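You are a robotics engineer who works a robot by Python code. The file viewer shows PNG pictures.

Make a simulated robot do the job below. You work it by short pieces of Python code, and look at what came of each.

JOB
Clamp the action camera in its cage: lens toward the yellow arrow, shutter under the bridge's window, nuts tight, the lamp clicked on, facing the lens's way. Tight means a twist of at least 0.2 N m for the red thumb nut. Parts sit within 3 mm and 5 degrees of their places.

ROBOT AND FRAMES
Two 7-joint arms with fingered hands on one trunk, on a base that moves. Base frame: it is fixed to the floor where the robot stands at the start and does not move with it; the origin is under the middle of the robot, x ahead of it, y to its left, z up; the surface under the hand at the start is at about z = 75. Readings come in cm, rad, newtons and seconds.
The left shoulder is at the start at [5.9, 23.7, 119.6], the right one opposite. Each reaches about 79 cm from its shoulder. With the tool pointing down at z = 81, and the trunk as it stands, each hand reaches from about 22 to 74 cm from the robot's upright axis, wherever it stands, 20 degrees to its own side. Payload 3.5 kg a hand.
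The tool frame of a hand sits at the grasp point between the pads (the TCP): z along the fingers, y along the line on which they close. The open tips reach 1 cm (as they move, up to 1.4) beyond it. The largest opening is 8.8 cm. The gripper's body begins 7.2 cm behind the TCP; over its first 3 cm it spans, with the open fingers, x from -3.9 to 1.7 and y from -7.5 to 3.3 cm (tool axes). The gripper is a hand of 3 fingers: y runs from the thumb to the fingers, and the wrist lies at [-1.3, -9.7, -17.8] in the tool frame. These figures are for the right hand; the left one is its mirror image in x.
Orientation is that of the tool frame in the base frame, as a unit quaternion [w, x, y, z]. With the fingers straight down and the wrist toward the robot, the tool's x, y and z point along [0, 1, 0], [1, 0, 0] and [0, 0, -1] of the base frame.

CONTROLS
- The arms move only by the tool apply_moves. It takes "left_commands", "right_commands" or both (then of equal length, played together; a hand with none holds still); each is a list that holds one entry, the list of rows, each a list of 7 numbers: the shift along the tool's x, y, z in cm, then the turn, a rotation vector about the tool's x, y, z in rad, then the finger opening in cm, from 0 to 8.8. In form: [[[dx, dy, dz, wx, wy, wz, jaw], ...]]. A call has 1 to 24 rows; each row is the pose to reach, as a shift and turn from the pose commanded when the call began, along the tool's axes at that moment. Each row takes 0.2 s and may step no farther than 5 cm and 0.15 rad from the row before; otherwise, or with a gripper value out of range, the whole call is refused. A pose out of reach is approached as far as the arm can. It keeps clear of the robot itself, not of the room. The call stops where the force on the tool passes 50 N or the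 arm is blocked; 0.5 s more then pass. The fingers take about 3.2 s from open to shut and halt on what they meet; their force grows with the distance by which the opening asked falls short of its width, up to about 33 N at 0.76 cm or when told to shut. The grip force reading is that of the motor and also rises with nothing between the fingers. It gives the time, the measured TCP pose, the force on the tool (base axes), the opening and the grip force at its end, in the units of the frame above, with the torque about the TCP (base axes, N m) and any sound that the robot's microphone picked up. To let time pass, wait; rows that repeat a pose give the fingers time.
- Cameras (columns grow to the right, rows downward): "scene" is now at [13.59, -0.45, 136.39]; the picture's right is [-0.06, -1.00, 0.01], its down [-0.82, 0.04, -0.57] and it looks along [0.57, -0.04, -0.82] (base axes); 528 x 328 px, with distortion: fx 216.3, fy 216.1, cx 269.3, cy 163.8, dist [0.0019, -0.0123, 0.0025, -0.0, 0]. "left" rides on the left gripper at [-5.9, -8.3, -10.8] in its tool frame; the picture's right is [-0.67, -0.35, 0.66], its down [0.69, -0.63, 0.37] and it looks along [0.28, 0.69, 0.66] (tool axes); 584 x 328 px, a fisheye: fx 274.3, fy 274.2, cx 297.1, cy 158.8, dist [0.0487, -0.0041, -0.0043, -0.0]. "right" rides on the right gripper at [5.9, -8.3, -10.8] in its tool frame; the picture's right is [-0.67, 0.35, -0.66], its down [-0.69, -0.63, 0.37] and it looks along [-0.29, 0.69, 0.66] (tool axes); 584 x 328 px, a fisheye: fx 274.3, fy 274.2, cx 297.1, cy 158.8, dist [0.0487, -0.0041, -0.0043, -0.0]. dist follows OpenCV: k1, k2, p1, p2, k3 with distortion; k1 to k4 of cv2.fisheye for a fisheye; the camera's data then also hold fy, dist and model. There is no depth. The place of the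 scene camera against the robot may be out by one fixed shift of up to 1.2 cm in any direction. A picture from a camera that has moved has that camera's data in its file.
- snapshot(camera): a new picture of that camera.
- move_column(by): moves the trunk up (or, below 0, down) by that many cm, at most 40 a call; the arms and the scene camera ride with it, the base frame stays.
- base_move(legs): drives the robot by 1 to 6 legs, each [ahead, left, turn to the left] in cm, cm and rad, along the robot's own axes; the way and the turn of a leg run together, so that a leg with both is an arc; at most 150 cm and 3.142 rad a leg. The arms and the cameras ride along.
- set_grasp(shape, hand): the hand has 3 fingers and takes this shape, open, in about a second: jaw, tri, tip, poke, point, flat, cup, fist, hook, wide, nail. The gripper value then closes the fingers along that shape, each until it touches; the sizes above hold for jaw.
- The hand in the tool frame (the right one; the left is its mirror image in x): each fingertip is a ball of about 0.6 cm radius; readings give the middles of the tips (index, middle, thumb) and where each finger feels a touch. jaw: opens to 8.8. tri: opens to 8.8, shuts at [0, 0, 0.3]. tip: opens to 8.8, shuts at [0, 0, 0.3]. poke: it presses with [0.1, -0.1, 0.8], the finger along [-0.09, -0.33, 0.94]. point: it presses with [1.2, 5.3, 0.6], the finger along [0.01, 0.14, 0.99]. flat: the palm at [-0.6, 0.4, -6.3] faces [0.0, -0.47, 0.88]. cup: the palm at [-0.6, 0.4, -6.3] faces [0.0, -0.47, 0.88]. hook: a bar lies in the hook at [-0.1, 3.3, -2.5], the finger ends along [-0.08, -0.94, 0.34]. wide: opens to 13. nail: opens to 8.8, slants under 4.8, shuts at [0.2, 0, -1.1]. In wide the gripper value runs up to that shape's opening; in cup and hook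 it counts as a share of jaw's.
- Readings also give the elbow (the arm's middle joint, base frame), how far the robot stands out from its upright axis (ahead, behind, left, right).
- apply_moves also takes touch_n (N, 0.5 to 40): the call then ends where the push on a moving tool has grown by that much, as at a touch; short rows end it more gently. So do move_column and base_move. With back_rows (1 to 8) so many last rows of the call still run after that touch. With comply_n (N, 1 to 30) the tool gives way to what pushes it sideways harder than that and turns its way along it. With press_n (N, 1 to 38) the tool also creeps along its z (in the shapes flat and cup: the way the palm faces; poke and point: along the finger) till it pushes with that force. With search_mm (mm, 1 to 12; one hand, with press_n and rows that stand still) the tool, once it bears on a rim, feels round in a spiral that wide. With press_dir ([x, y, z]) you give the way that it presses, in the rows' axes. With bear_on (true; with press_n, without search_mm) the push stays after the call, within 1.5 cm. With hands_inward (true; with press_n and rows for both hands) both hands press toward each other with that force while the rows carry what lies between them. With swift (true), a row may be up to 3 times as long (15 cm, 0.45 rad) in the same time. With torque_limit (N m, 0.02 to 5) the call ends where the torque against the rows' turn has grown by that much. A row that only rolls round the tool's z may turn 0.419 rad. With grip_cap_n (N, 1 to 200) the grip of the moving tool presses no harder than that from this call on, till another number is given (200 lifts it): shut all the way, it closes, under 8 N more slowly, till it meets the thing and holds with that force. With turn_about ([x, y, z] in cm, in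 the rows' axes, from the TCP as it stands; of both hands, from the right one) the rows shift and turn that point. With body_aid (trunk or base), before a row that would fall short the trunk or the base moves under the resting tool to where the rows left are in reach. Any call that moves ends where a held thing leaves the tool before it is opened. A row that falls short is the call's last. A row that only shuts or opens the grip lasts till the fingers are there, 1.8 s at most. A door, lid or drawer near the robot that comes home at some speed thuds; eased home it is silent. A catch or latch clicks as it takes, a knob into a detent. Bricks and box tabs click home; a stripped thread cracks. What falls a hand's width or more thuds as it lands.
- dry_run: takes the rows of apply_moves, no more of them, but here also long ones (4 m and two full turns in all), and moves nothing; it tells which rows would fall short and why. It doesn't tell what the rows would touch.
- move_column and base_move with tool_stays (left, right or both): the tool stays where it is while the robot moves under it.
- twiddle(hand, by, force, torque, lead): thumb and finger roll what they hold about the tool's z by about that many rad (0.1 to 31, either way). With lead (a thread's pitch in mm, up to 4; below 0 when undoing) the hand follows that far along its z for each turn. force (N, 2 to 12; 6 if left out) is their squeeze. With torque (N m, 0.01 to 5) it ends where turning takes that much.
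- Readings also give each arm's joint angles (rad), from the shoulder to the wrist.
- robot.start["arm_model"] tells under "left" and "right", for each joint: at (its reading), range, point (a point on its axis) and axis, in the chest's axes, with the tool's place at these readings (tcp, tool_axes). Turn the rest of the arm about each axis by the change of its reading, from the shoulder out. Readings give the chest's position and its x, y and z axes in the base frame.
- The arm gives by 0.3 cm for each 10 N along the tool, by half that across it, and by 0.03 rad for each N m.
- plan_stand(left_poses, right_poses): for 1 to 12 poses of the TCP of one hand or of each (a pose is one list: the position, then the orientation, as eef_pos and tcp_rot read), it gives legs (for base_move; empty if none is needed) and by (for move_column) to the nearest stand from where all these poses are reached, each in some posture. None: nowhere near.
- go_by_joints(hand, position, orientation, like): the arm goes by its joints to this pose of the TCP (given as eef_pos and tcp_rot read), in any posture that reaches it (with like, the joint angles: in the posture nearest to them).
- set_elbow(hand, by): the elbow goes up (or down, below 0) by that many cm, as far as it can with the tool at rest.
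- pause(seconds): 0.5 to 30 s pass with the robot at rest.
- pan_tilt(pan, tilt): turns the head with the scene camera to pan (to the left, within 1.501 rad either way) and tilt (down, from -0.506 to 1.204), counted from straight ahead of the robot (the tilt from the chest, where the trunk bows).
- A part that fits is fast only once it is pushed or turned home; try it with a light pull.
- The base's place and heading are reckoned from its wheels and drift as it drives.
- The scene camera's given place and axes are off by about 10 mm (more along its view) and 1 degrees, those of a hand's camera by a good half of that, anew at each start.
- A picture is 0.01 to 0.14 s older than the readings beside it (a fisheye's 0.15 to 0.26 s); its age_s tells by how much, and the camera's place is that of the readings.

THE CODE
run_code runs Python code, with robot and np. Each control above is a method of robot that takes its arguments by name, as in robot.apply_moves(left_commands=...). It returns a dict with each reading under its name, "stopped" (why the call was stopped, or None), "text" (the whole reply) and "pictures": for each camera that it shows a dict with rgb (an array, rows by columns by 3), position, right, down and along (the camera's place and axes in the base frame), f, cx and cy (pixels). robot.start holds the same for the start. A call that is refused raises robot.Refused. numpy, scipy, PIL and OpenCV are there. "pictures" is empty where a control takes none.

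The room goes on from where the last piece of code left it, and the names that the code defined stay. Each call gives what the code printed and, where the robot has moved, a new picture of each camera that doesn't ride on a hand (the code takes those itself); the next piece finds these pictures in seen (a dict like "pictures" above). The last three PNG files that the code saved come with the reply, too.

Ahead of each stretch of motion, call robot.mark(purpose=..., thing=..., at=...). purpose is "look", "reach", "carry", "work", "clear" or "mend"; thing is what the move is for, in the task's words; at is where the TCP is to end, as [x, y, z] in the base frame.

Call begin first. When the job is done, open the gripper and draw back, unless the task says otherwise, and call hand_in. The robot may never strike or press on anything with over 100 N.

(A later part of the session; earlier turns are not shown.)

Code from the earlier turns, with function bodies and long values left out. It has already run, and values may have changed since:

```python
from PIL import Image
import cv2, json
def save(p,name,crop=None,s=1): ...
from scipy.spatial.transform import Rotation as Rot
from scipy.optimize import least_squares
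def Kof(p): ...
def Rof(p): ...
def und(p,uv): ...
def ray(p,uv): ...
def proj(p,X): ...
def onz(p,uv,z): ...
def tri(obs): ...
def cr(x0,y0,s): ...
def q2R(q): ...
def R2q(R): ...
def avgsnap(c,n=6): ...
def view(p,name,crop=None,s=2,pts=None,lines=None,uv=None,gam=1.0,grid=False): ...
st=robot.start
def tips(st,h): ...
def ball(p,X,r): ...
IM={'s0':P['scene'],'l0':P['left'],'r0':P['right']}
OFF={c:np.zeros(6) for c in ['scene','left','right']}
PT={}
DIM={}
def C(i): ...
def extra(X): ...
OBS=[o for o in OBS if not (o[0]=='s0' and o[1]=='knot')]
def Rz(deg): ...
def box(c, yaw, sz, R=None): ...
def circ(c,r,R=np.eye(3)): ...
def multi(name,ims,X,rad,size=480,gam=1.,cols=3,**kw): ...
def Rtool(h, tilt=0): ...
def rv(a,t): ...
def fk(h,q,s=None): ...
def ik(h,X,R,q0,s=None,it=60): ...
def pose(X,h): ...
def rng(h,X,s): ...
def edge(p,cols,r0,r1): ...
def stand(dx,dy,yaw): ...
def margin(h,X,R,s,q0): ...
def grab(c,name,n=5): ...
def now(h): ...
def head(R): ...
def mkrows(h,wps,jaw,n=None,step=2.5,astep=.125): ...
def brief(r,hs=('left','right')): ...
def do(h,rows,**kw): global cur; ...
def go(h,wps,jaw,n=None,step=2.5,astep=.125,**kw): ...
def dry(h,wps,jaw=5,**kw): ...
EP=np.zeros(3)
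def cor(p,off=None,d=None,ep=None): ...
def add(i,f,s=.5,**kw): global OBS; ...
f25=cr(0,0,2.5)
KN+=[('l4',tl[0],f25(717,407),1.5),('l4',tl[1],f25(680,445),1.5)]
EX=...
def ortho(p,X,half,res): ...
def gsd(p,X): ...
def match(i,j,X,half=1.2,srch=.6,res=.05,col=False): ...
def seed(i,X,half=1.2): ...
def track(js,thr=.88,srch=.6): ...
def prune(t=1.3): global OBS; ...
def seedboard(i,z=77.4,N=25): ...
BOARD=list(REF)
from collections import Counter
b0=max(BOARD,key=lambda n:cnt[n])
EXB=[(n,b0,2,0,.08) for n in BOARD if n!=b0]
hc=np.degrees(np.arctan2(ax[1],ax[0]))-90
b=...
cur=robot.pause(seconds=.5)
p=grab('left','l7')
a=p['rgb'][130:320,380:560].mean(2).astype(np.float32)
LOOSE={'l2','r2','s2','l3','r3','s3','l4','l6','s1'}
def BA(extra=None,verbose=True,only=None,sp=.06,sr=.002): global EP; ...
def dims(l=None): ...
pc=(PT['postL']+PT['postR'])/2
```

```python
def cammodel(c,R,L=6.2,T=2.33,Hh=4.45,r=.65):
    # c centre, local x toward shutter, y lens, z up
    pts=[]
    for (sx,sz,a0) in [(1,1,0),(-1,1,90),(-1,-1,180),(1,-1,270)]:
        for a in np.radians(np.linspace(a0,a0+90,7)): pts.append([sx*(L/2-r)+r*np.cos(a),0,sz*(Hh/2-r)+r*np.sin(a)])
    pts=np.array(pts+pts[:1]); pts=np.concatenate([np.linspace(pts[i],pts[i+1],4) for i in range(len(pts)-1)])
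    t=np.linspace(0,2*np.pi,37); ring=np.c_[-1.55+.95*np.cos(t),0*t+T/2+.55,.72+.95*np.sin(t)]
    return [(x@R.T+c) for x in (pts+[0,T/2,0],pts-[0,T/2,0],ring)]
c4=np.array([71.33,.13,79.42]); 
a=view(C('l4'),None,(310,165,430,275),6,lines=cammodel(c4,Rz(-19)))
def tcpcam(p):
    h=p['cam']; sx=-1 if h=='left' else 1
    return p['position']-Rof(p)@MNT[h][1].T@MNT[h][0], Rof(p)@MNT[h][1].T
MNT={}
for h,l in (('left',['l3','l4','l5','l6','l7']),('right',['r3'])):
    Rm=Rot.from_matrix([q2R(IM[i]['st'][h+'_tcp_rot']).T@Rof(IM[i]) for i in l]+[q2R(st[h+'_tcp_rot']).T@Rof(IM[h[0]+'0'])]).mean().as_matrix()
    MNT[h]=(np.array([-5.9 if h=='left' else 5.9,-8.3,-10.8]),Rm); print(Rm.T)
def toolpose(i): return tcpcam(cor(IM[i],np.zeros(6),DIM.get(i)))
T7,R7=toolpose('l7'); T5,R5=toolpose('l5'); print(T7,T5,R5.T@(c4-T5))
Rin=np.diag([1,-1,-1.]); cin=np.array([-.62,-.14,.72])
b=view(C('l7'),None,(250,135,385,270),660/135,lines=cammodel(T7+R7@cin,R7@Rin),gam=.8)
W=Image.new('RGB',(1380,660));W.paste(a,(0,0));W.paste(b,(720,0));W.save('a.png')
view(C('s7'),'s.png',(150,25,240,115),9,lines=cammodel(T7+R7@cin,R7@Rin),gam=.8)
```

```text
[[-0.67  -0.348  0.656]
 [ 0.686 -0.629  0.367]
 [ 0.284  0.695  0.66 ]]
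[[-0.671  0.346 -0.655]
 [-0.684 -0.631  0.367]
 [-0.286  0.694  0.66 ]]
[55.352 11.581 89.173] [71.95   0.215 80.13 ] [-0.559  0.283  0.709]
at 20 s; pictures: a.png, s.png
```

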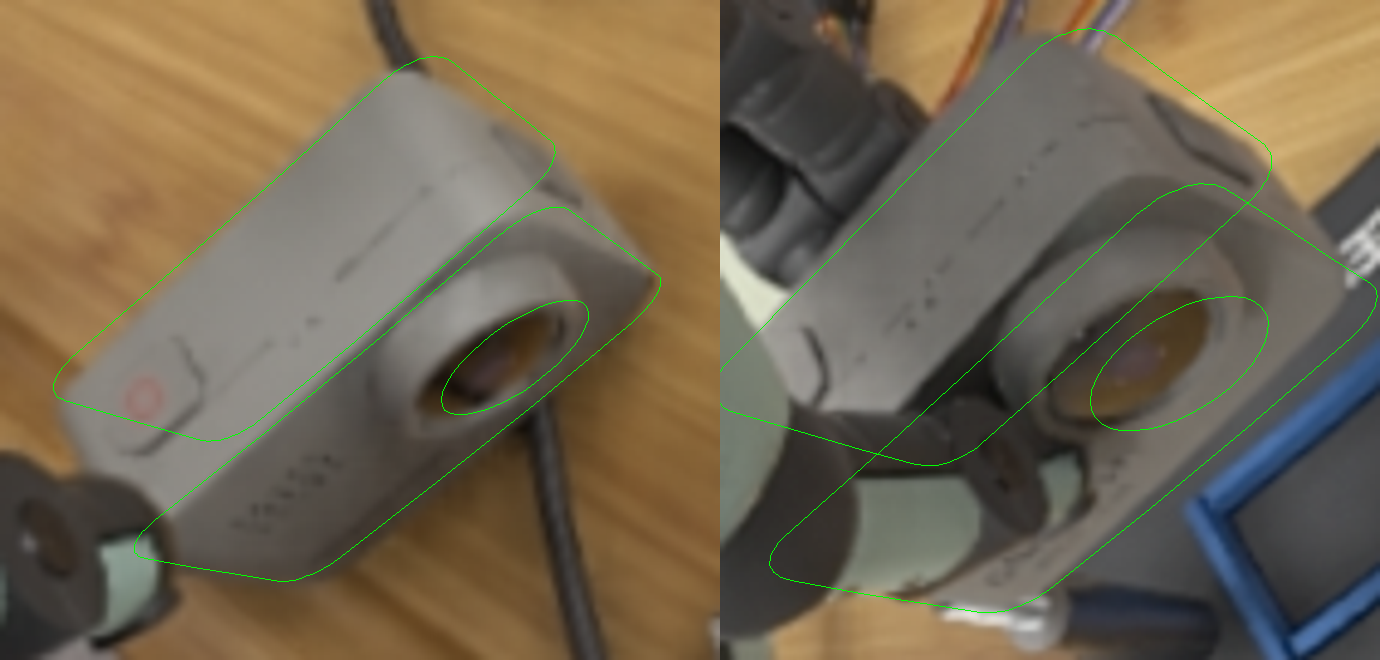

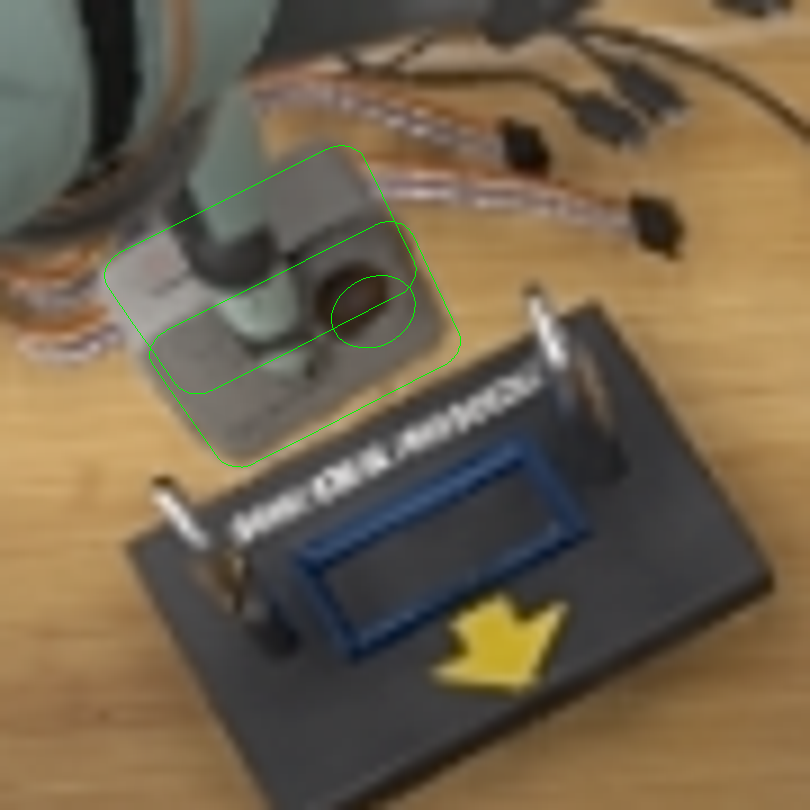

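```python
def sdf_cam(X,L,T,Hh,r=.65,e=.2):
    q=np.abs(X[...,[0,2]])-[L/2-r,Hh/2-r]; d2=np.linalg.norm(np.maximum(q,0),axis=-1)+np.minimum(q.max(-1),0)-r
    w=np.stack([d2+e,np.abs(X[...,1])-T/2+e],-1); return np.linalg.norm(np.maximum(w,0),axis=-1)+np.minimum(w.max(-1),0)-e
def silres(p,uvs,c,R,sdf):
    d=und(p,uvs)@Rof(p).T; o=p['position']; t0=np.linalg.norm(c-o); t=t0+np.linspace(-7,7,700)
    X=(o+d[:,None,:]*t[None,:,None]-c)@R; return sdf(X).min(1)/t0*p['f']
f4=cr(310,165,6); f7=lambda u,v:cr(250,135,660/135)(u-720,v); fs=cr(150,25,9)
S4=[f4(*u) for u in [(100,345),(190,250),(280,157),(350,86),(390,67),(440,86),(480,118),(610,225),(650,272),(640,315),(590,367),(480,465),(400,533),(340,577),(290,583),(220,577),(56,410),(72,375)]]
S7=[f7(*u) for u in [(830,255),(870,208),(960,95),(1000,52),(1050,35),(1100,50),(1150,83),(1280,185),(1330,240),(1343,285),(1315,328),(1240,408),(1150,503),(1070,582),(1020,610),(960,608)]]
SS=[fs(*u) for u in [(290,160),(335,143),(365,168),(405,245),(440,315),(436,350),(380,384),(300,430),(240,461),(205,447),(165,392),(108,300)]]
g3=lambda u,v:cr(346,133,6.)(u-960,v); g0=lambda u,v:cr(160,13,8.)(u-480,v-480); g2=lambda u,v:cr(370,31,7.2727)(u-480,v)
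S3_=[g3(*u) for u in [(1125,103),(1088,150),(1120,230),(1270,418),(1310,400),(1225,400)]]
S0_=[g0(*u) for u in [(760,640),(830,635),(875,670),(890,725),(545,800),(565,850),(575,715)]]
S2_=[g2(*u) for u in [(650,110),(715,125),(760,195),(850,335),(830,410),(625,195),(760,400)]]
def f(x):
    sd=lambda X:sdf_cam(X,*x[:3]); c=x[3:6]; R=Rz(x[6]); ch=T7+R7@x[7:10]; Rh=R7@Rot.from_rotvec(x[10:13]).as_matrix()@Rin
    Rl=Rot.from_rotvec(x[10:13]).as_matrix()@Rin; tp=(np.array(cur['left_touch'])-x[7:10])@Rl
    return np.r_[silres(C('l4'),S4,c,R,sd)/.5,silres(C('l3'),S3_,c,R,sd)/.5,silres(C('r0'),S0_,c,R,sd)/.6,silres(C('l2'),S2_,c,R,sd)/.6,silres(C('l7'),S7,ch,Rh,sd)/.6,silres(C('s7'),SS,ch,Rh,sd)/.4,(x[:3]-[6.2,2.35,4.45])/.1,x[10:13]/.05,(tp[0,1]-tp[1,1])/.05]
s=least_squares(f,np.r_[6.2,2.33,4.45,c4,-19,cin,0,0,0],loss='soft_l1',diff_step=None); print(s.x,s.cost,np.sqrt(np.diag(np.linalg.inv(s.jac.T@s.jac)))); xc=s.x
ch=T7+R7@xc[7:10]; Rh=R7@Rot.from_rotvec(xc[10:13]).as_matrix()@Rin; print(ch,Rh,'bottom',ch-Rh[:,2]*xc[2]/2,'pocket',pc)
print('touch in body',(np.array(cur['left_touch'])-xc[7:10])@(R7.T@Rh))
ax=PT['postL']-PT['postR']; print(np.degrees(np.arctan2(ax[1],ax[0])),np.degrees(np.arctan2(Rh[1,0],Rh[0,0])))
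```

```text
[  6.058   2.474   4.702  71.415   0.153  79.404 -15.997  -0.518   0.013   0.791  -0.066  -0.005  -0.105] 48.29409234171111 [0.044 0.058 0.106 0.025 0.043 0.076 0.531 0.038 0.089 0.106 0.027 0.017 0.014]
[55.633 11.146 88.382] [[-0.608 -0.792 -0.058]
 [ 0.794 -0.607 -0.034]
 [-0.008 -0.067  0.998]] bottom [55.769 11.226 86.037] pocket [55.982 10.836 78.972]
touch in body [[-0.158 -1.085  0.389]
 [ 1.272 -1.254  0.36 ]
 [ 0.59   1.236  0.667]]
121.55726567476248 127.4187183679064
at 20 s; pictures: none, as the robot has not moved
```

```python
from scipy.ndimage import map_coordinates
from scipy.spatial import ConvexHull
def snapedge(p,uv,nrm,w=2.5):
    I=p['rgb'].astype(float); out=[];q=[]
    for u,n in zip(uv,nrm):
        s=np.arange(-w,w+.01,.1); t=np.array([-n[1],n[0]]); prof=0
        for k in (-1,0,1):
            a=u+k*t+np.outer(s+.6,n); b=u+k*t+np.outer(s-.6,n)
            prof=prof+np.stack([map_coordinates(I[...,c],a.T[::-1],order=1)-map_coordinates(I[...,c],b.T[::-1],order=1) for c in range(3)],1)/3
        m=prof.mean(1,keepdims=True); g=np.linalg.norm((prof-m)*3+m,axis=1); k=g.argmax(); ww=np.clip(g-.7*g[k],0,None)*(np.abs(s-s[k])<1.2)
        out.append(u+n*(ww@s)/ww.sum()); q.append(g[k] if 2<k<len(s)-3 else 0)
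    return np.array(out),np.array(q)
def snap2(p,uvs,c,R,sd,w=2.5):
    uvs=np.array(uvs); r0=silres(p,uvs,c,R,sd); n=np.c_[silres(p,uvs+[.5,0],c,R,sd)-silres(p,uvs-[.5,0],c,R,sd),silres(p,uvs+[0,.5],c,R,sd)-silres(p,uvs-[0,.5],c,R,sd)]; n/=np.linalg.norm(n,axis=1,keepdims=True)
    o,q=snapedge(p,uvs,n,w); return o[q>14]
sd=lambda X:sdf_cam(X,*xc[:3])
S4=snap2(C('l4'),S4,xc[3:6],Rz(xc[6]),sd);S3_=snap2(C('l3'),S3_,xc[3:6],Rz(xc[6]),sd);S0_=snap2(C('r0'),S0_,xc[3:6],Rz(xc[6]),sd);S2_=snap2(C('l2'),S2_,xc[3:6],Rz(xc[6]),sd)
S7=snap2(C('l7'),S7,ch,Rh,sd);SS=snap2(C('s7'),SS,ch,Rh,sd,1.5)
def f(x):
    sd=lambda X:sdf_cam(X,*x[:3],x[13],x[14]); c=x[3:6]; R=Rz(x[6]); ch=T7+R7@x[7:10]; Rh=R7@Rot.from_rotvec(x[10:13]).as_matrix()@Rin
    return np.r_[silres(C('l4'),S4,c,R,sd)/.5,silres(C('l3'),S3_,c,R,sd)/.5,silres(C('r0'),S0_,c,R,sd)/.6,silres(C('l2'),S2_,c,R,sd)/.6,silres(C('l7'),S7,ch,Rh,sd)/.6,silres(C('s7'),SS,ch,Rh,sd)/.4,(x[:3]-[6.2,2.35,4.45])/.1,x[10:13]/.05,(x[13:]-[.65,.2])/.15]
s=least_squares(f,np.r_[xc,.65,.2],loss='soft_l1'); xc=s.x; print(s.x,s.cost,np.sqrt(np.diag(np.linalg.inv(s.jac.T@s.jac))));print(s.fun.round(1))
ch=T7+R7@xc[7:10]; Rh=R7@Rot.from_rotvec(xc[10:13]).as_matrix()@Rin
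print('bottom',ch-Rh[:,2]*xc[2]/2,np.degrees(np.arctan2(Rh[1,0],Rh[0,0])))
a=view(C('l4'),None,(310,165,430,275),6,lines=cammodel(xc[3:6],Rz(xc[6]),*xc[:3],xc[13]),uv=S4)
b=view(C('l7'),None,(250,135,385,270),660/135,lines=cammodel(ch,Rh,*xc[:3],xc[13]),gam=.8,uv=S7)
W=Image.new('RGB',(1380,660));W.paste(a,(0,0));W.paste(b,(720,0));W.save('a.png')
view(C('s7'),'s.png',(150,25,240,115),9,lines=cammodel(ch,Rh,*xc[:3],xc[13]),gam=.8,uv=SS)
```

```text
[  6.17    2.494   4.464  71.425   0.178  79.484 -16.432  -0.502  -0.159   0.446  -0.015  -0.052  -0.049   0.623   0.275] 26.9079167100254 [0.054 0.077 0.075 0.029 0.034 0.057 0.426 0.034 0.112 0.13  0.031 0.017 0.018 0.079 0.095]
[-0.3  0.8  1.6  2.2  0.1 -2.9 -1.3  2.3  0.6  0.2  0.1  0.5  0.8  0.1 -2.5 -0.7 -1.7 -1.1  1.5  0.5 -1.  -1.5 -0.3  0.7 -0.6 -2.1 -0.5  0.9 -0.4 -0.2  0.2
  0.1  0.5 -0.7 -2.4 -1.3 -0.2  0.9  0.1  0.1 -0.1 -0.3  0.5 -0.1  0.6  0.4  1.3 -0.2 -0.6 -0.9  3.5  0.1 -1.3 -0.1  0.2 -0.7  0.1 -0.2 -0.5 -0.8  0.9  1.7
  0.5 -0.3  1.4  0.1 -0.3 -1.  -1.  -0.2  0.5]
bottom [55.572 10.993 86.498] 124.1606562979527
at 20 s; pictures: a.png, s.png
```

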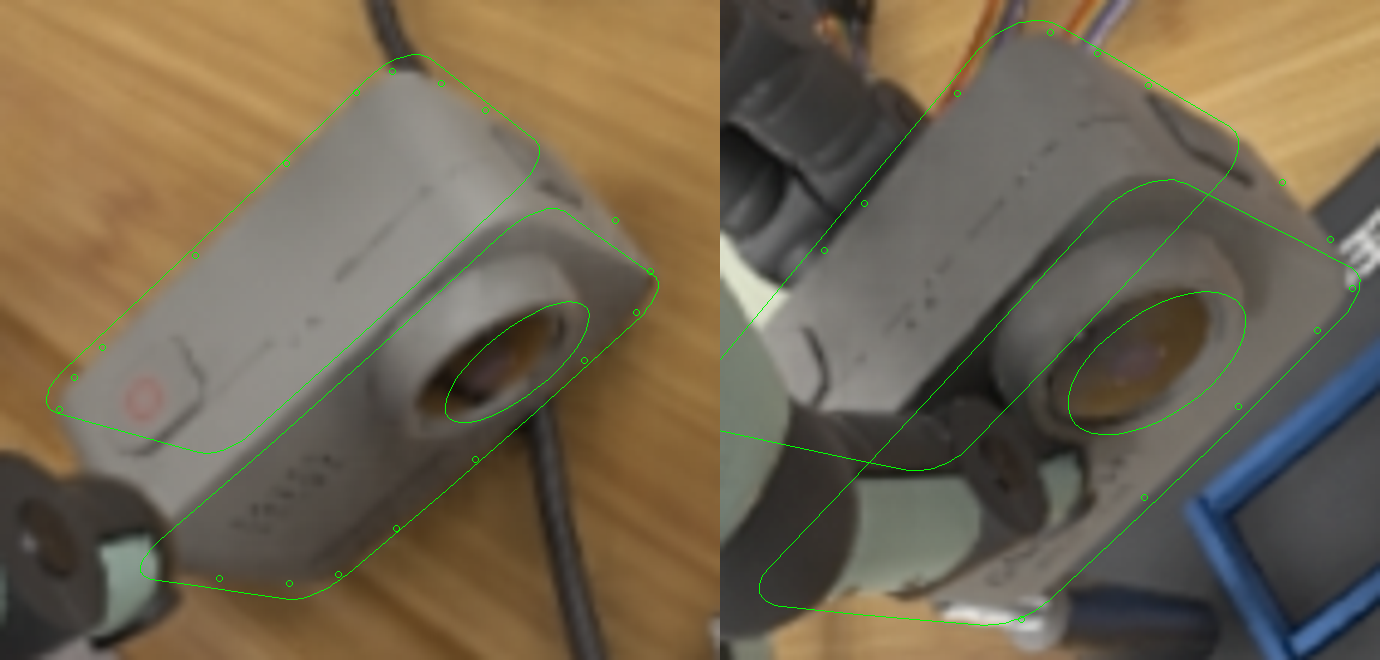

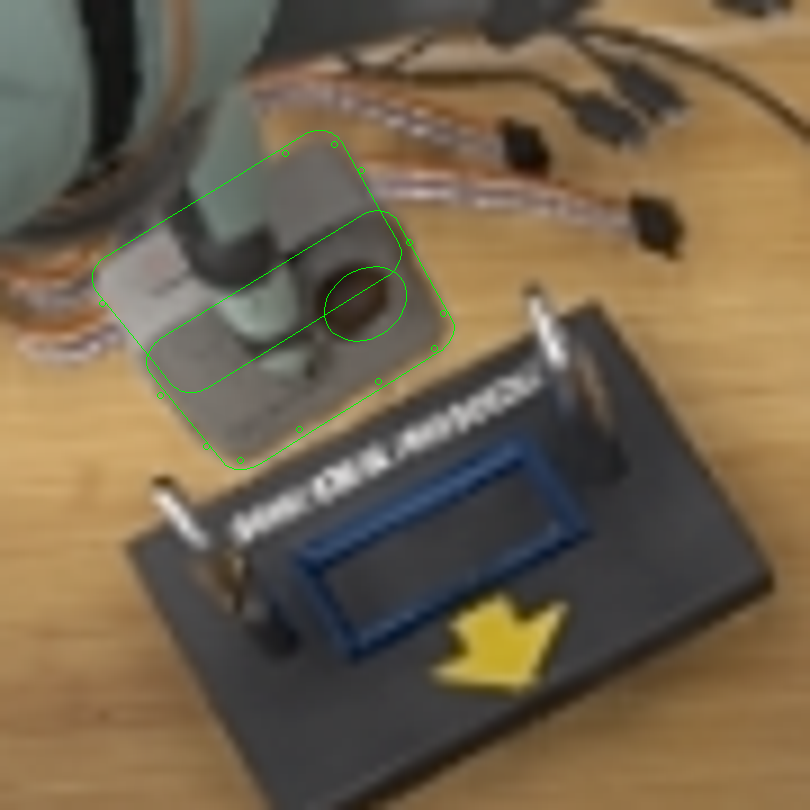

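```python
def go(h,wps,jaw,n=None,step=2.5,astep=.125,hold=0,**kw):
    rows=mkrows(h,wps,jaw,n,step,astep)
    if hold and len(rows)+hold>24: rows=mkrows(h,wps,jaw,24-hold,step,astep)
    return do(h,rows+[rows[-1]]*hold,**kw)
p0,R0=now('left')
go('left',[(p0+[.39,-.19,-6.8],28.8)],0.,step=1.3,hold=2,touch_n=4)
grab('left','l8');grab('scene','s8')
track(['l8','s8']); BA(EX+EXB,only=['postL','postR','arrow']); dims(['l7','l8'])
pc=(PT['postL']+PT['postR'])/2; pc[2]=PT['arrow'][2]+.45
T8,R8=toolpose('l8'); print(T8)
tgt=cammodel(np.r_[pc[:2],T8[2]-.55],Rz(121.56),6.15,2.35,4.4)
view(C('l8'),'l.png',(240,110,470,300),5,gam=.7,lines=tgt[:2])
view(C('s8'),'s.png',(155,45,235,120),10,gam=.7,lines=tgt[:2])
```

```text
time: 22.8
left_eef_pos: [55.69, 11.2, 82.59]
left_tcp_rot: [0.0, 0.508, 0.862, -0.001]
left_ft_force: [-0.1, 0.5, -1.0]
left_mean force: [0.11, 0.3, -0.97]
left_ft_torque: [-0.02, 0.03, -0.02]
left_opening: 1.75
left_finger_force: 18.1
left_shape: jaw
left_fingertips: [[-0.52, 1.39, 0.25], [0.83, 1.38, 0.34], [-0.12, -1.76, 0.22]]
left_touch: [[-0.54, 1.07, 0.3], [0.91, 0.99, 0.35], [-0.06, -1.32, 0.16]]
left_joint angles: [1.058, 1.077, -1.218, 2.278, 1.34, -2.175, 2.772]
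left_elbow: [42.5, 35.66, 105.07]
left joints allow a turn about the tool's z of: [1.396, 0.0]
chest position: [12.78, -6.68, 112.48]
left heading 28.98 z [-0.001 -0.002 -1.   ]
l8 3; s8 30; 
scene [ 0.24   0.146  1.831 -0.012 -0.001 -0.001] +- [0.167 0.137 0.132 0.002 0.002 0.003]
left [ 0.045  0.092  0.153 -0.003  0.009  0.001] +- [0.067 0.062 0.078 0.003 0.002 0.003]
right [ 0.631  0.2    0.493  0.008  0.008 -0.009] +- [0.091 0.091 0.122 0.004 0.003 0.003]
EP [ 0.05   0.123 -0.   ] chi2 406.4 n 1544 pts 109 it 6
arrow [51.814  8.221 78.519] sd [0.05 0.06 0.11] err s0:0.5 r0:0.8 l0:0.8 l2:0.2 r2:0.7 l6:0.4 l7:0.3
postL [53.385 15.122 85.224] sd [0.07 0.08 0.12] err s0:0.5 l0:0.4 l6:0.2
postR [58.616  6.608 85.305] sd [0.05 0.05 0.1 ] err s0:1.1 r0:0.5 l0:1.2 l4:0.4 l6:0.2 l7:0.4
l7 [-0.009  0.013 -0.032] [ 0.8 -0.4  2.4]
l8 [-0.063 -0.024  0.03 ] [-0.3  0.8 -1. ]
[55.677 11.436 82.5  ]
at 23 s; pictures: scene, l.png, s.png
```

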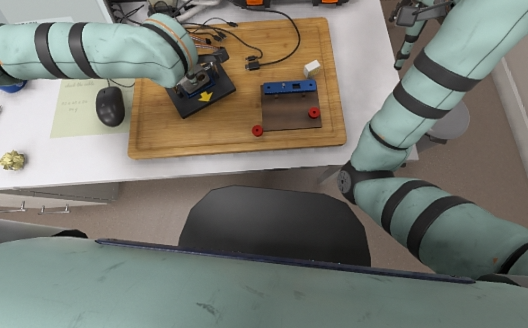

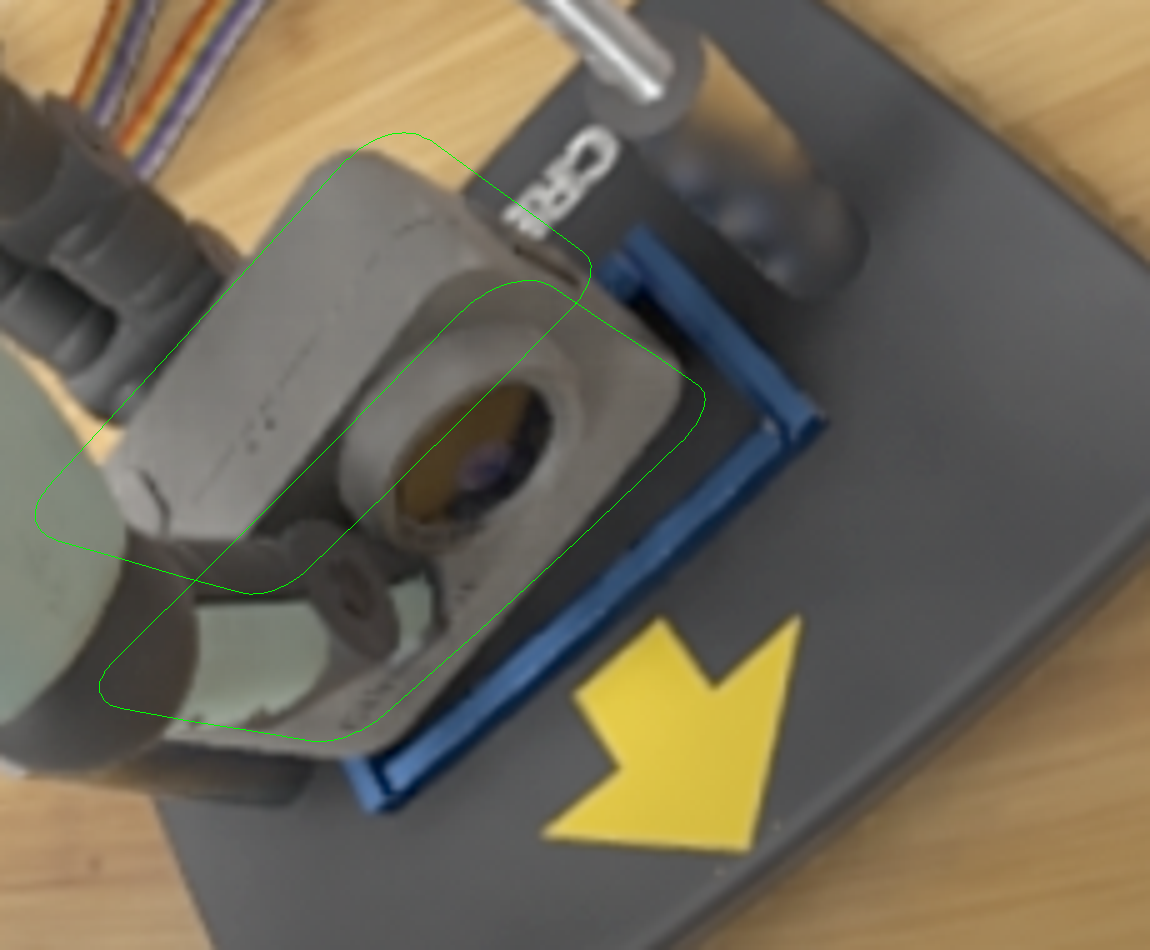

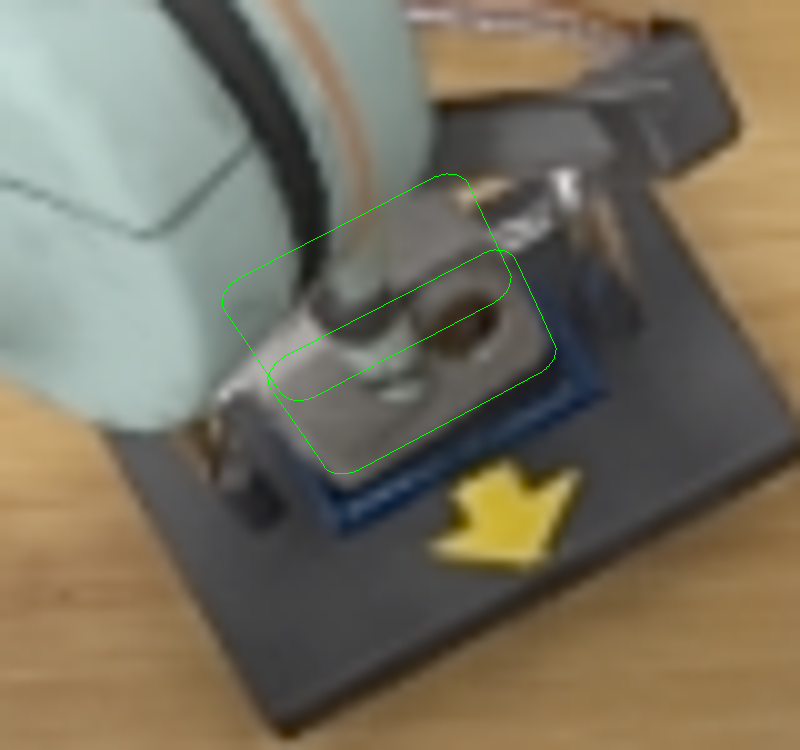

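```python
ax=PT['postL']-PT['postR']; ax[2]=0; ax/=np.linalg.norm(ax); print('board',PT[b0][2],np.median([PT[n][2] for n in BOARD]),'plate',PT['arrow'][2])
p0,R0=now('left'); d=-.15*ax
go('left',[(p0+d+[0,0,-.3],28.4),(p0+d+[0,0,-1.7],28.4)],0.,n=9,step=.2,touch_n=3)
cur=robot.pause(seconds=.5); brief(cur,('left',))
grab('left','l9');grab('scene','s9'); DIM['l9']=DIM['l8'].copy()
tgt=cammodel(np.r_[pc[:2],78.5+2.2],Rz(121.56),6.15,2.35,4.4)
view(C('l9'),'l.png',(240,110,470,300),5,gam=.7,lines=tgt[:2])
view(C('s9'),'s.png',(155,45,235,120),10,gam=.7,lines=tgt[:2])
```

```text
board 76.94672426005255 76.95635745064469 plate 78.51862933729682
time: 24.8
left_eef_pos: [55.89, 10.94, 81.64]
left_tcp_rot: [0.001, 0.511, 0.859, -0.001]
left_ft_force: [0.9, 1.0, -0.4]
left_ft_torque: [0.03, -0.05, 0.06]
left_opening: 1.77
left_finger_force: 17.9
left_shape: jaw
left_fingertips: [[-0.52, 1.39, 0.25], [0.83, 1.38, 0.34], [-0.02, -1.67, 0.21]]
left_touch: [[-0.51, 1.07, 0.25], [0.86, 1.03, 0.36], [0.01, -1.33, 0.24]]
left_joint angles: [1.04, 1.061, -1.225, 2.257, 1.299, -2.15, 2.747]
left_elbow: [42.12, 35.7, 104.39]
left joints allow a turn about the tool's z of: [1.396, -0.175]
chest position: [12.79, -6.66, 112.48]
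stopped in row 7 (left hand): the force on the tool changed by as much as was asked; the commanded pose now lies on the row's line, as far along as the tool got
left heading 28.5 z [ 0.001 -0.003 -1.   ]
time: 25.3
left_eef_pos: [55.89, 10.94, 81.63]
left_tcp_rot: [0.001, 0.511, 0.859, -0.001]
left_ft_force: [0.2, 0.6, -0.7]
left_mean force: [0.89, 0.91, -0.41]
left_ft_torque: [0.03, -0.02, 0.02]
left_opening: 1.77
left_finger_force: 17.8
left_shape: jaw
left_fingertips: [[-0.52, 1.39, 0.25], [0.83, 1.38, 0.34], [-0.02, -1.67, 0.21]]
left_touch: [[-0.48, 1.13, 0.36], [0.89, 1.08, 0.23], [-0.08, -1.33, 0.2]]
left_joint angles: [1.04, 1.061, -1.225, 2.257, 1.299, -2.15, 2.747]
left_elbow: [42.12, 35.7, 104.39]
chest position: [12.79, -6.66, 112.48]
left heading 28.5 z [ 0.001 -0.003 -1.   ]
at 25 s; pictures: scene, l.png, s.png
```

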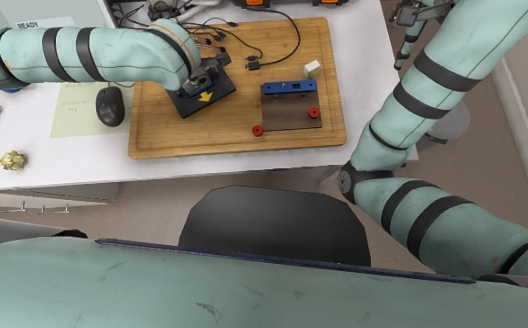

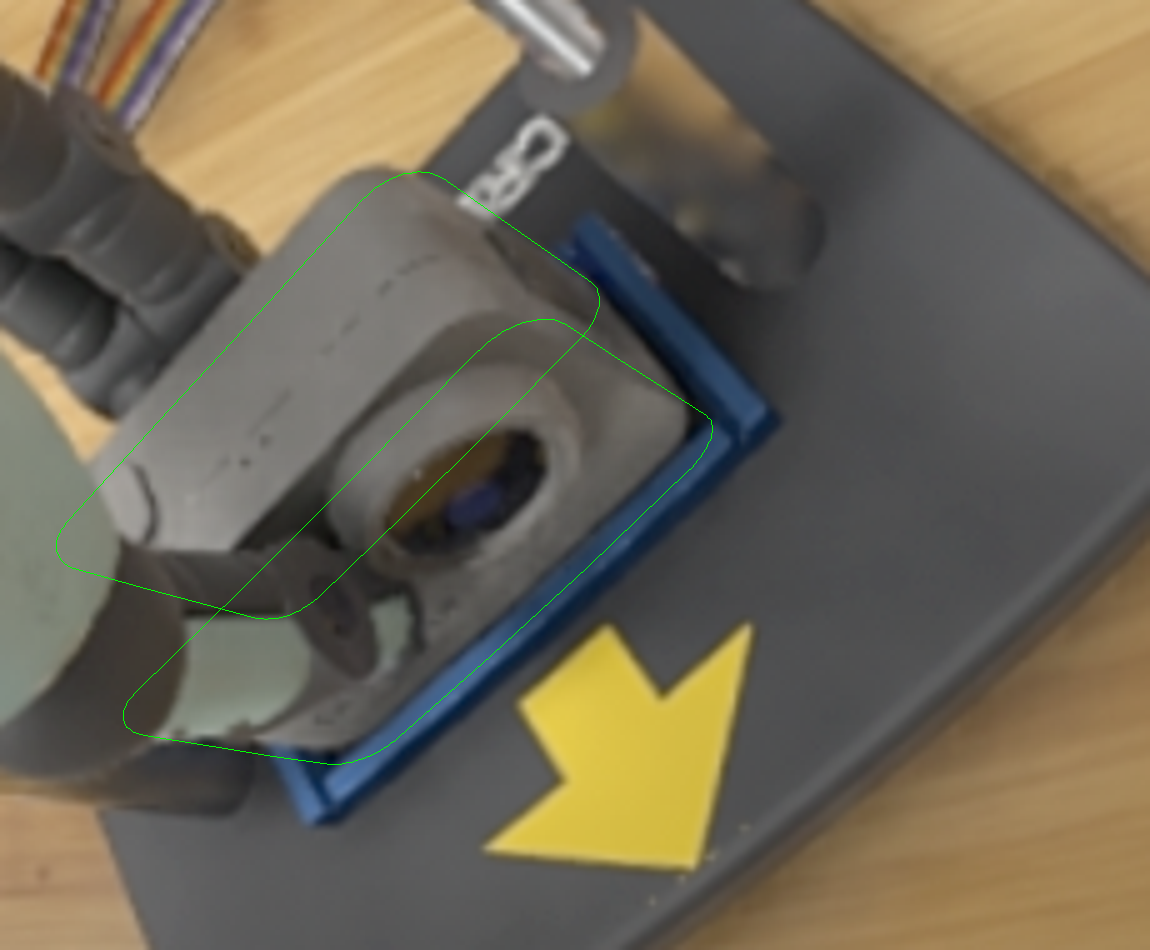

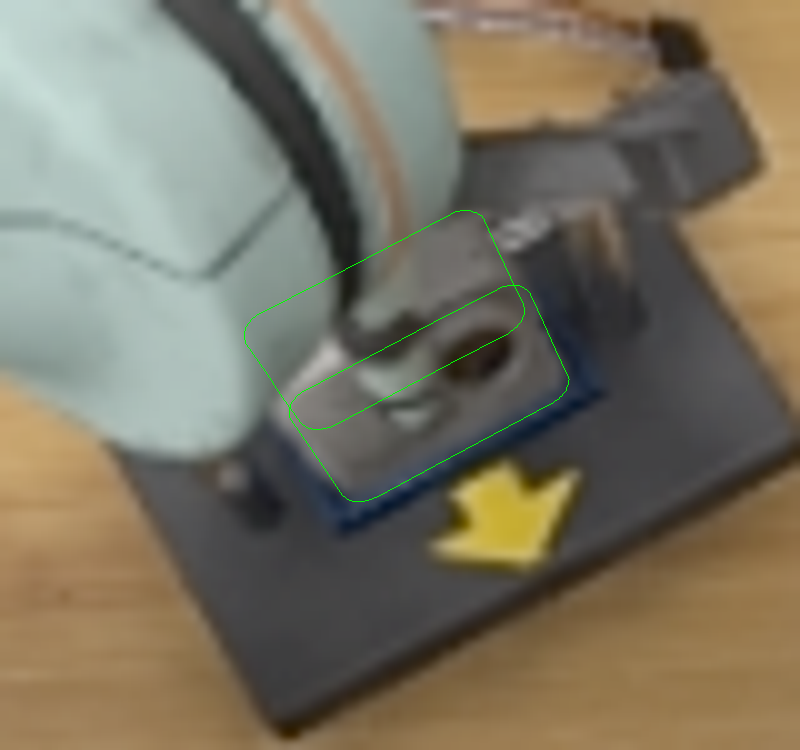

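```python
robot.mark(purpose='work',thing='action camera',at=list(now('left')[0]))
do('left',[[0,0.04,0,0,0,0,0.]]*3,press_n=4)
hl,hr=PT['holeL'],PT['holeR']; bc=(hl+hr)/2; hb=np.degrees(np.arctan2(*(hr-hl)[1::-1])); print(bc,hb,np.linalg.norm(hr-hl),PT['stud'],PT['win'])
def bridge(c,R,L=12.5,W=3.1,Hh=1.0):
    ls=box(c,0,(L,W,Hh),R); ls=[np.concatenate([np.linspace(l[i],l[i+1],8) for i in range(len(l)-1)]) for l in ls]
    return ls+[circ(c+R@[s*5,0,0],.35,R) for s in(-1,1)]+box(c+R@[1.55,0,0],0,(1.8,1.4,1),R)[:1]+[circ(c+R@[-1.55,0,z],.3,R) for z in (0,.9)]
multi('b.png',['l4','r2','r3','l3','l2','l5'],bc,7.5,gam=.7,lines=bridge(bc,Rz(hb)))
```

```text
time: 26.2
left_eef_pos: [55.89, 10.99, 81.44]
left_tcp_rot: [0.0, 0.511, 0.859, -0.001]
left_ft_force: [0.4, -0.4, 0.8]
left_mean force: [0.6, -0.15, 0.87]
left_ft_torque: [0.04, -0.02, -0.01]
left_opening: 1.78
left_finger_force: 17.8
left_shape: jaw
left_fingertips: [[-0.52, 1.39, 0.25], [0.83, 1.38, 0.34], [-0.02, -1.67, 0.21]]
left_touch: [[-0.45, 1.06, 0.33], [0.91, 1.05, 0.31], [0.02, -1.27, 0.29]]
left_joint angles: [1.037, 1.059, -1.227, 2.251, 1.292, -2.143, 2.74]
left_elbow: [42.47, 35.36, 104.11]
left joints allow a turn about the tool's z of: [1.396, -0.175]
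chest position: [12.75, -6.71, 112.49]
left heading 28.51 z [-0.001 -0.002 -1.   ]
[ 54.925 -11.219  79.824] -86.27211347806228 10.01637223065948 [54.836 -9.676 80.661] [ 54.924 -12.763  79.887]
l4 (299, -40) 3.5821
r2 (118, 69) 3.4783
r3 (-34, 44) 3.2877
l3 (495, 121) 3.6923
l2 (494, 11) 4.5283
l5 (252, -89) 3.2
at 26 s; pictures: scene, b.png
```

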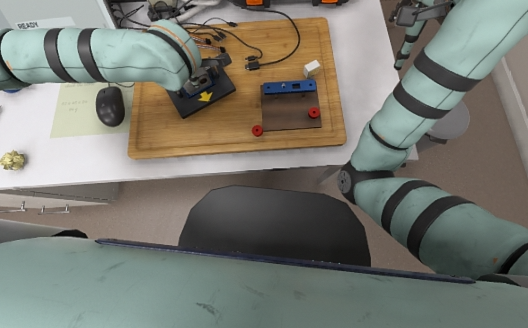

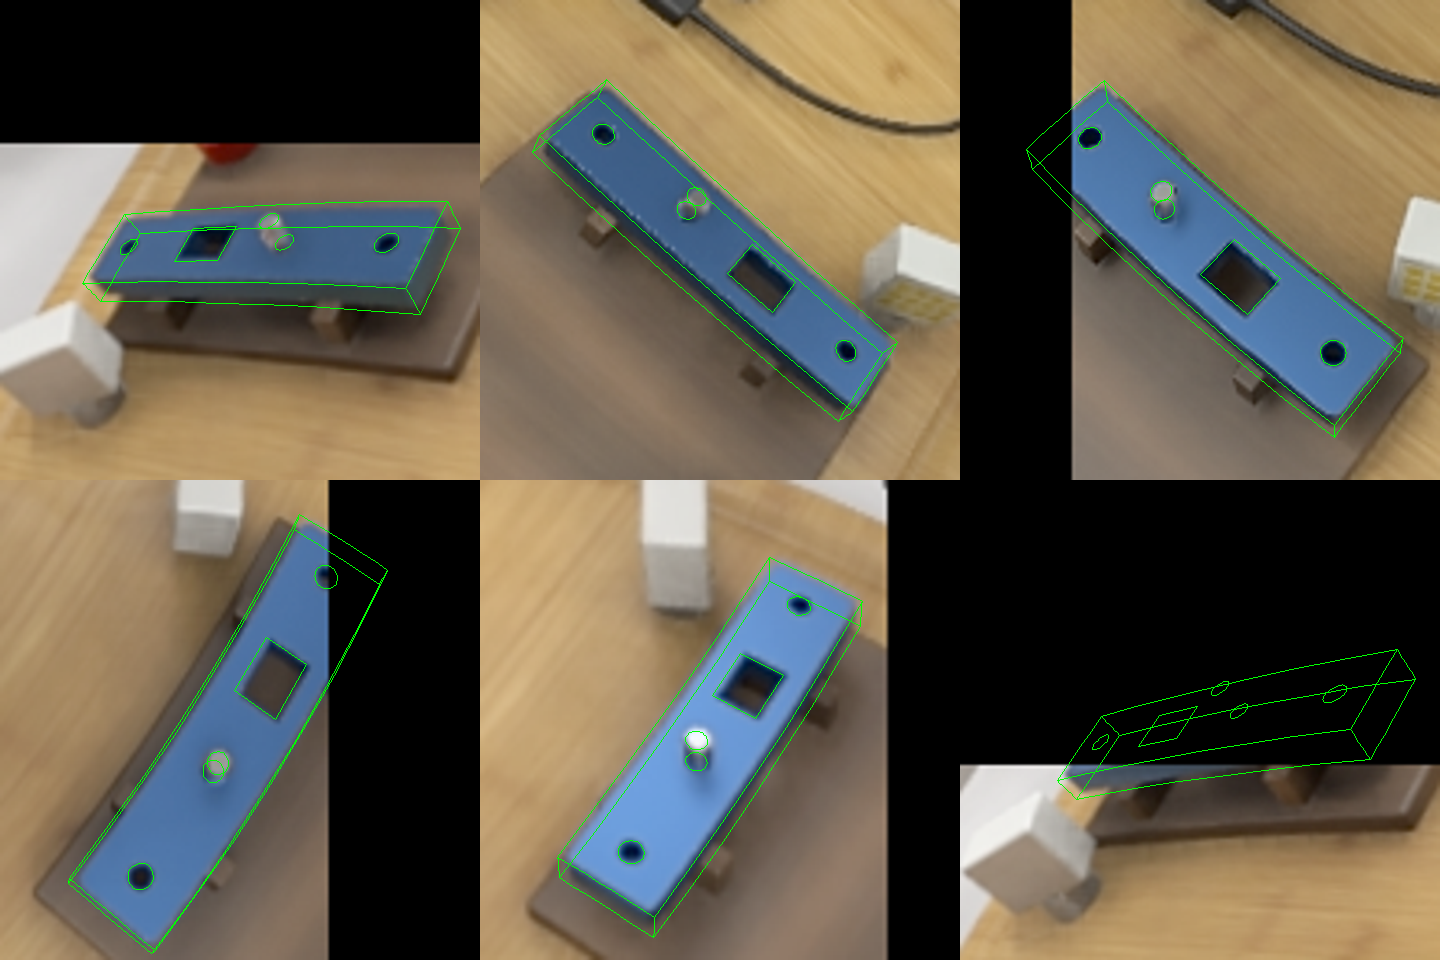

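```python
p0,R0=now('left')
robot.mark(purpose='clear',thing='action camera',at=list(p0+[0,0,7]))
do('left',[[0,0,0,0,0,0,5.4]])
grab('left','l10');grab('scene','s10'); DIM['l10']=DIM['l8'].copy()
view(C('l10'),'l.png',(240,110,470,300),5,gam=.7,lines=tgt[:2])
b=np.r_[bc[:2],0]; c_=np.r_[pc[:2],0]; Z=lambda z:np.array([0,0,z])
dry('left',[(p0+Z(7),R0),(b+Z(86),3.7),(b+Z(79.8),3.7)])
dry('left',[(p0+Z(7),R0),(b+Z(86),3.7),((b+c_)/2+Z(90),-70),(c_+Z(88),-148.4),(c_+Z(83.5),-148.4)])
```

```text
time: 27.7
left_eef_pos: [55.89, 11.02, 81.39]
left_tcp_rot: [0.001, 0.511, 0.859, -0.001]
left_ft_force: [-0.9, 0.2, 0.1]
left_mean force: [0.22, -0.11, 0.5]
left_ft_torque: [0.01, 0.0, 0.03]
left_opening: 5.19
left_finger_force: 0.1
left_shape: jaw
left_fingertips: [[-0.53, 3.32, 0.31], [0.94, 3.3, 0.3], [0.02, -3.28, 0.12]]
left_joint angles: [1.035, 1.061, -1.227, 2.251, 1.288, -2.142, 2.738]
left_elbow: [42.13, 35.42, 104.06]
left joints allow a turn about the tool's z of: [1.396, -0.175]
chest position: [12.77, -6.69, 112.48]
left heading 28.5 z [ 0.001 -0.003 -1.   ]
every row is in reach
left fingertips at the last pose, as now bent (base frame): [[58.3, -11.5, 79.4], [58.2, -10.1, 79.4], [51.7, -11.4, 79.5]]
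every row is in reach
left fingertips at the last pose, as now bent (base frame): [[53.0, 9.6, 83.2], [53.7, 8.4, 83.2], [58.9, 12.6, 83.3]]
at 28 s; pictures: scene, l.png
```

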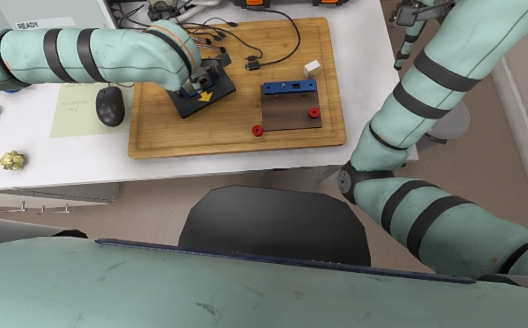

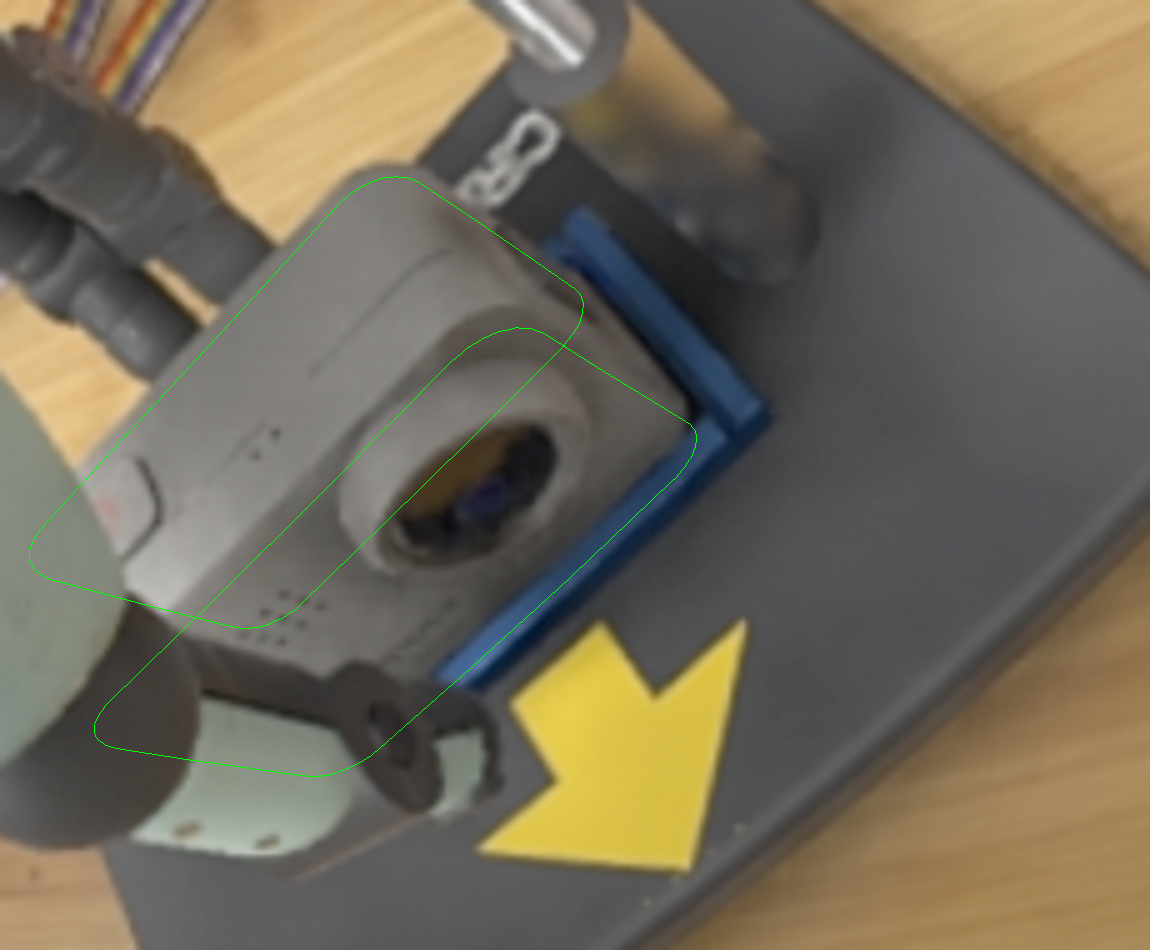

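```python
robot.mark(purpose='reach',thing='bridge',at=[bc[0],bc[1],79.8])
go('left',[(p0+Z(4),R0),(p0+[0,-1.5,7],26),([55.3,0,87.6],15),(b+[0,-.25,83.2],3.7)],5.6,hold=2)
grab('left','l11');grab('scene','s11')
view(cor(IM['l11']),'l.png',None,2.5,lines=bridge(bc,Rz(hb)))
view(cor(IM['s11']),'s.png',(155,45,235,120),10,gam=.7,lines=tgt[:2])
```

```text
time: 31.6
left_eef_pos: [54.97, -11.53, 83.27]
left_tcp_rot: [0.0, 0.684, 0.73, 0.002]
left_ft_force: [-0.3, 0.0, -0.5]
left_mean force: [-0.17, -0.14, 0.02]
left_ft_torque: [-0.01, 0.03, 0.03]
left_opening: 5.39
left_finger_force: 0.0
left_shape: jaw
left_fingertips: [[-0.53, 3.32, 0.31], [0.98, 3.41, 0.37], [0.02, -3.41, 0.26]]
left_joint angles: [1.283, 0.457, -1.299, 1.93, 1.318, -2.204, 2.564]
left_elbow: [48.5, 17.72, 101.57]
left joints allow a turn about the tool's z of: [5.76, -0.175]
chest position: [12.76, -6.7, 112.7]
left heading 3.73 z [ 0.003  0.003 -1.   ]
at 32 s; pictures: scene, l.png, s.png
```

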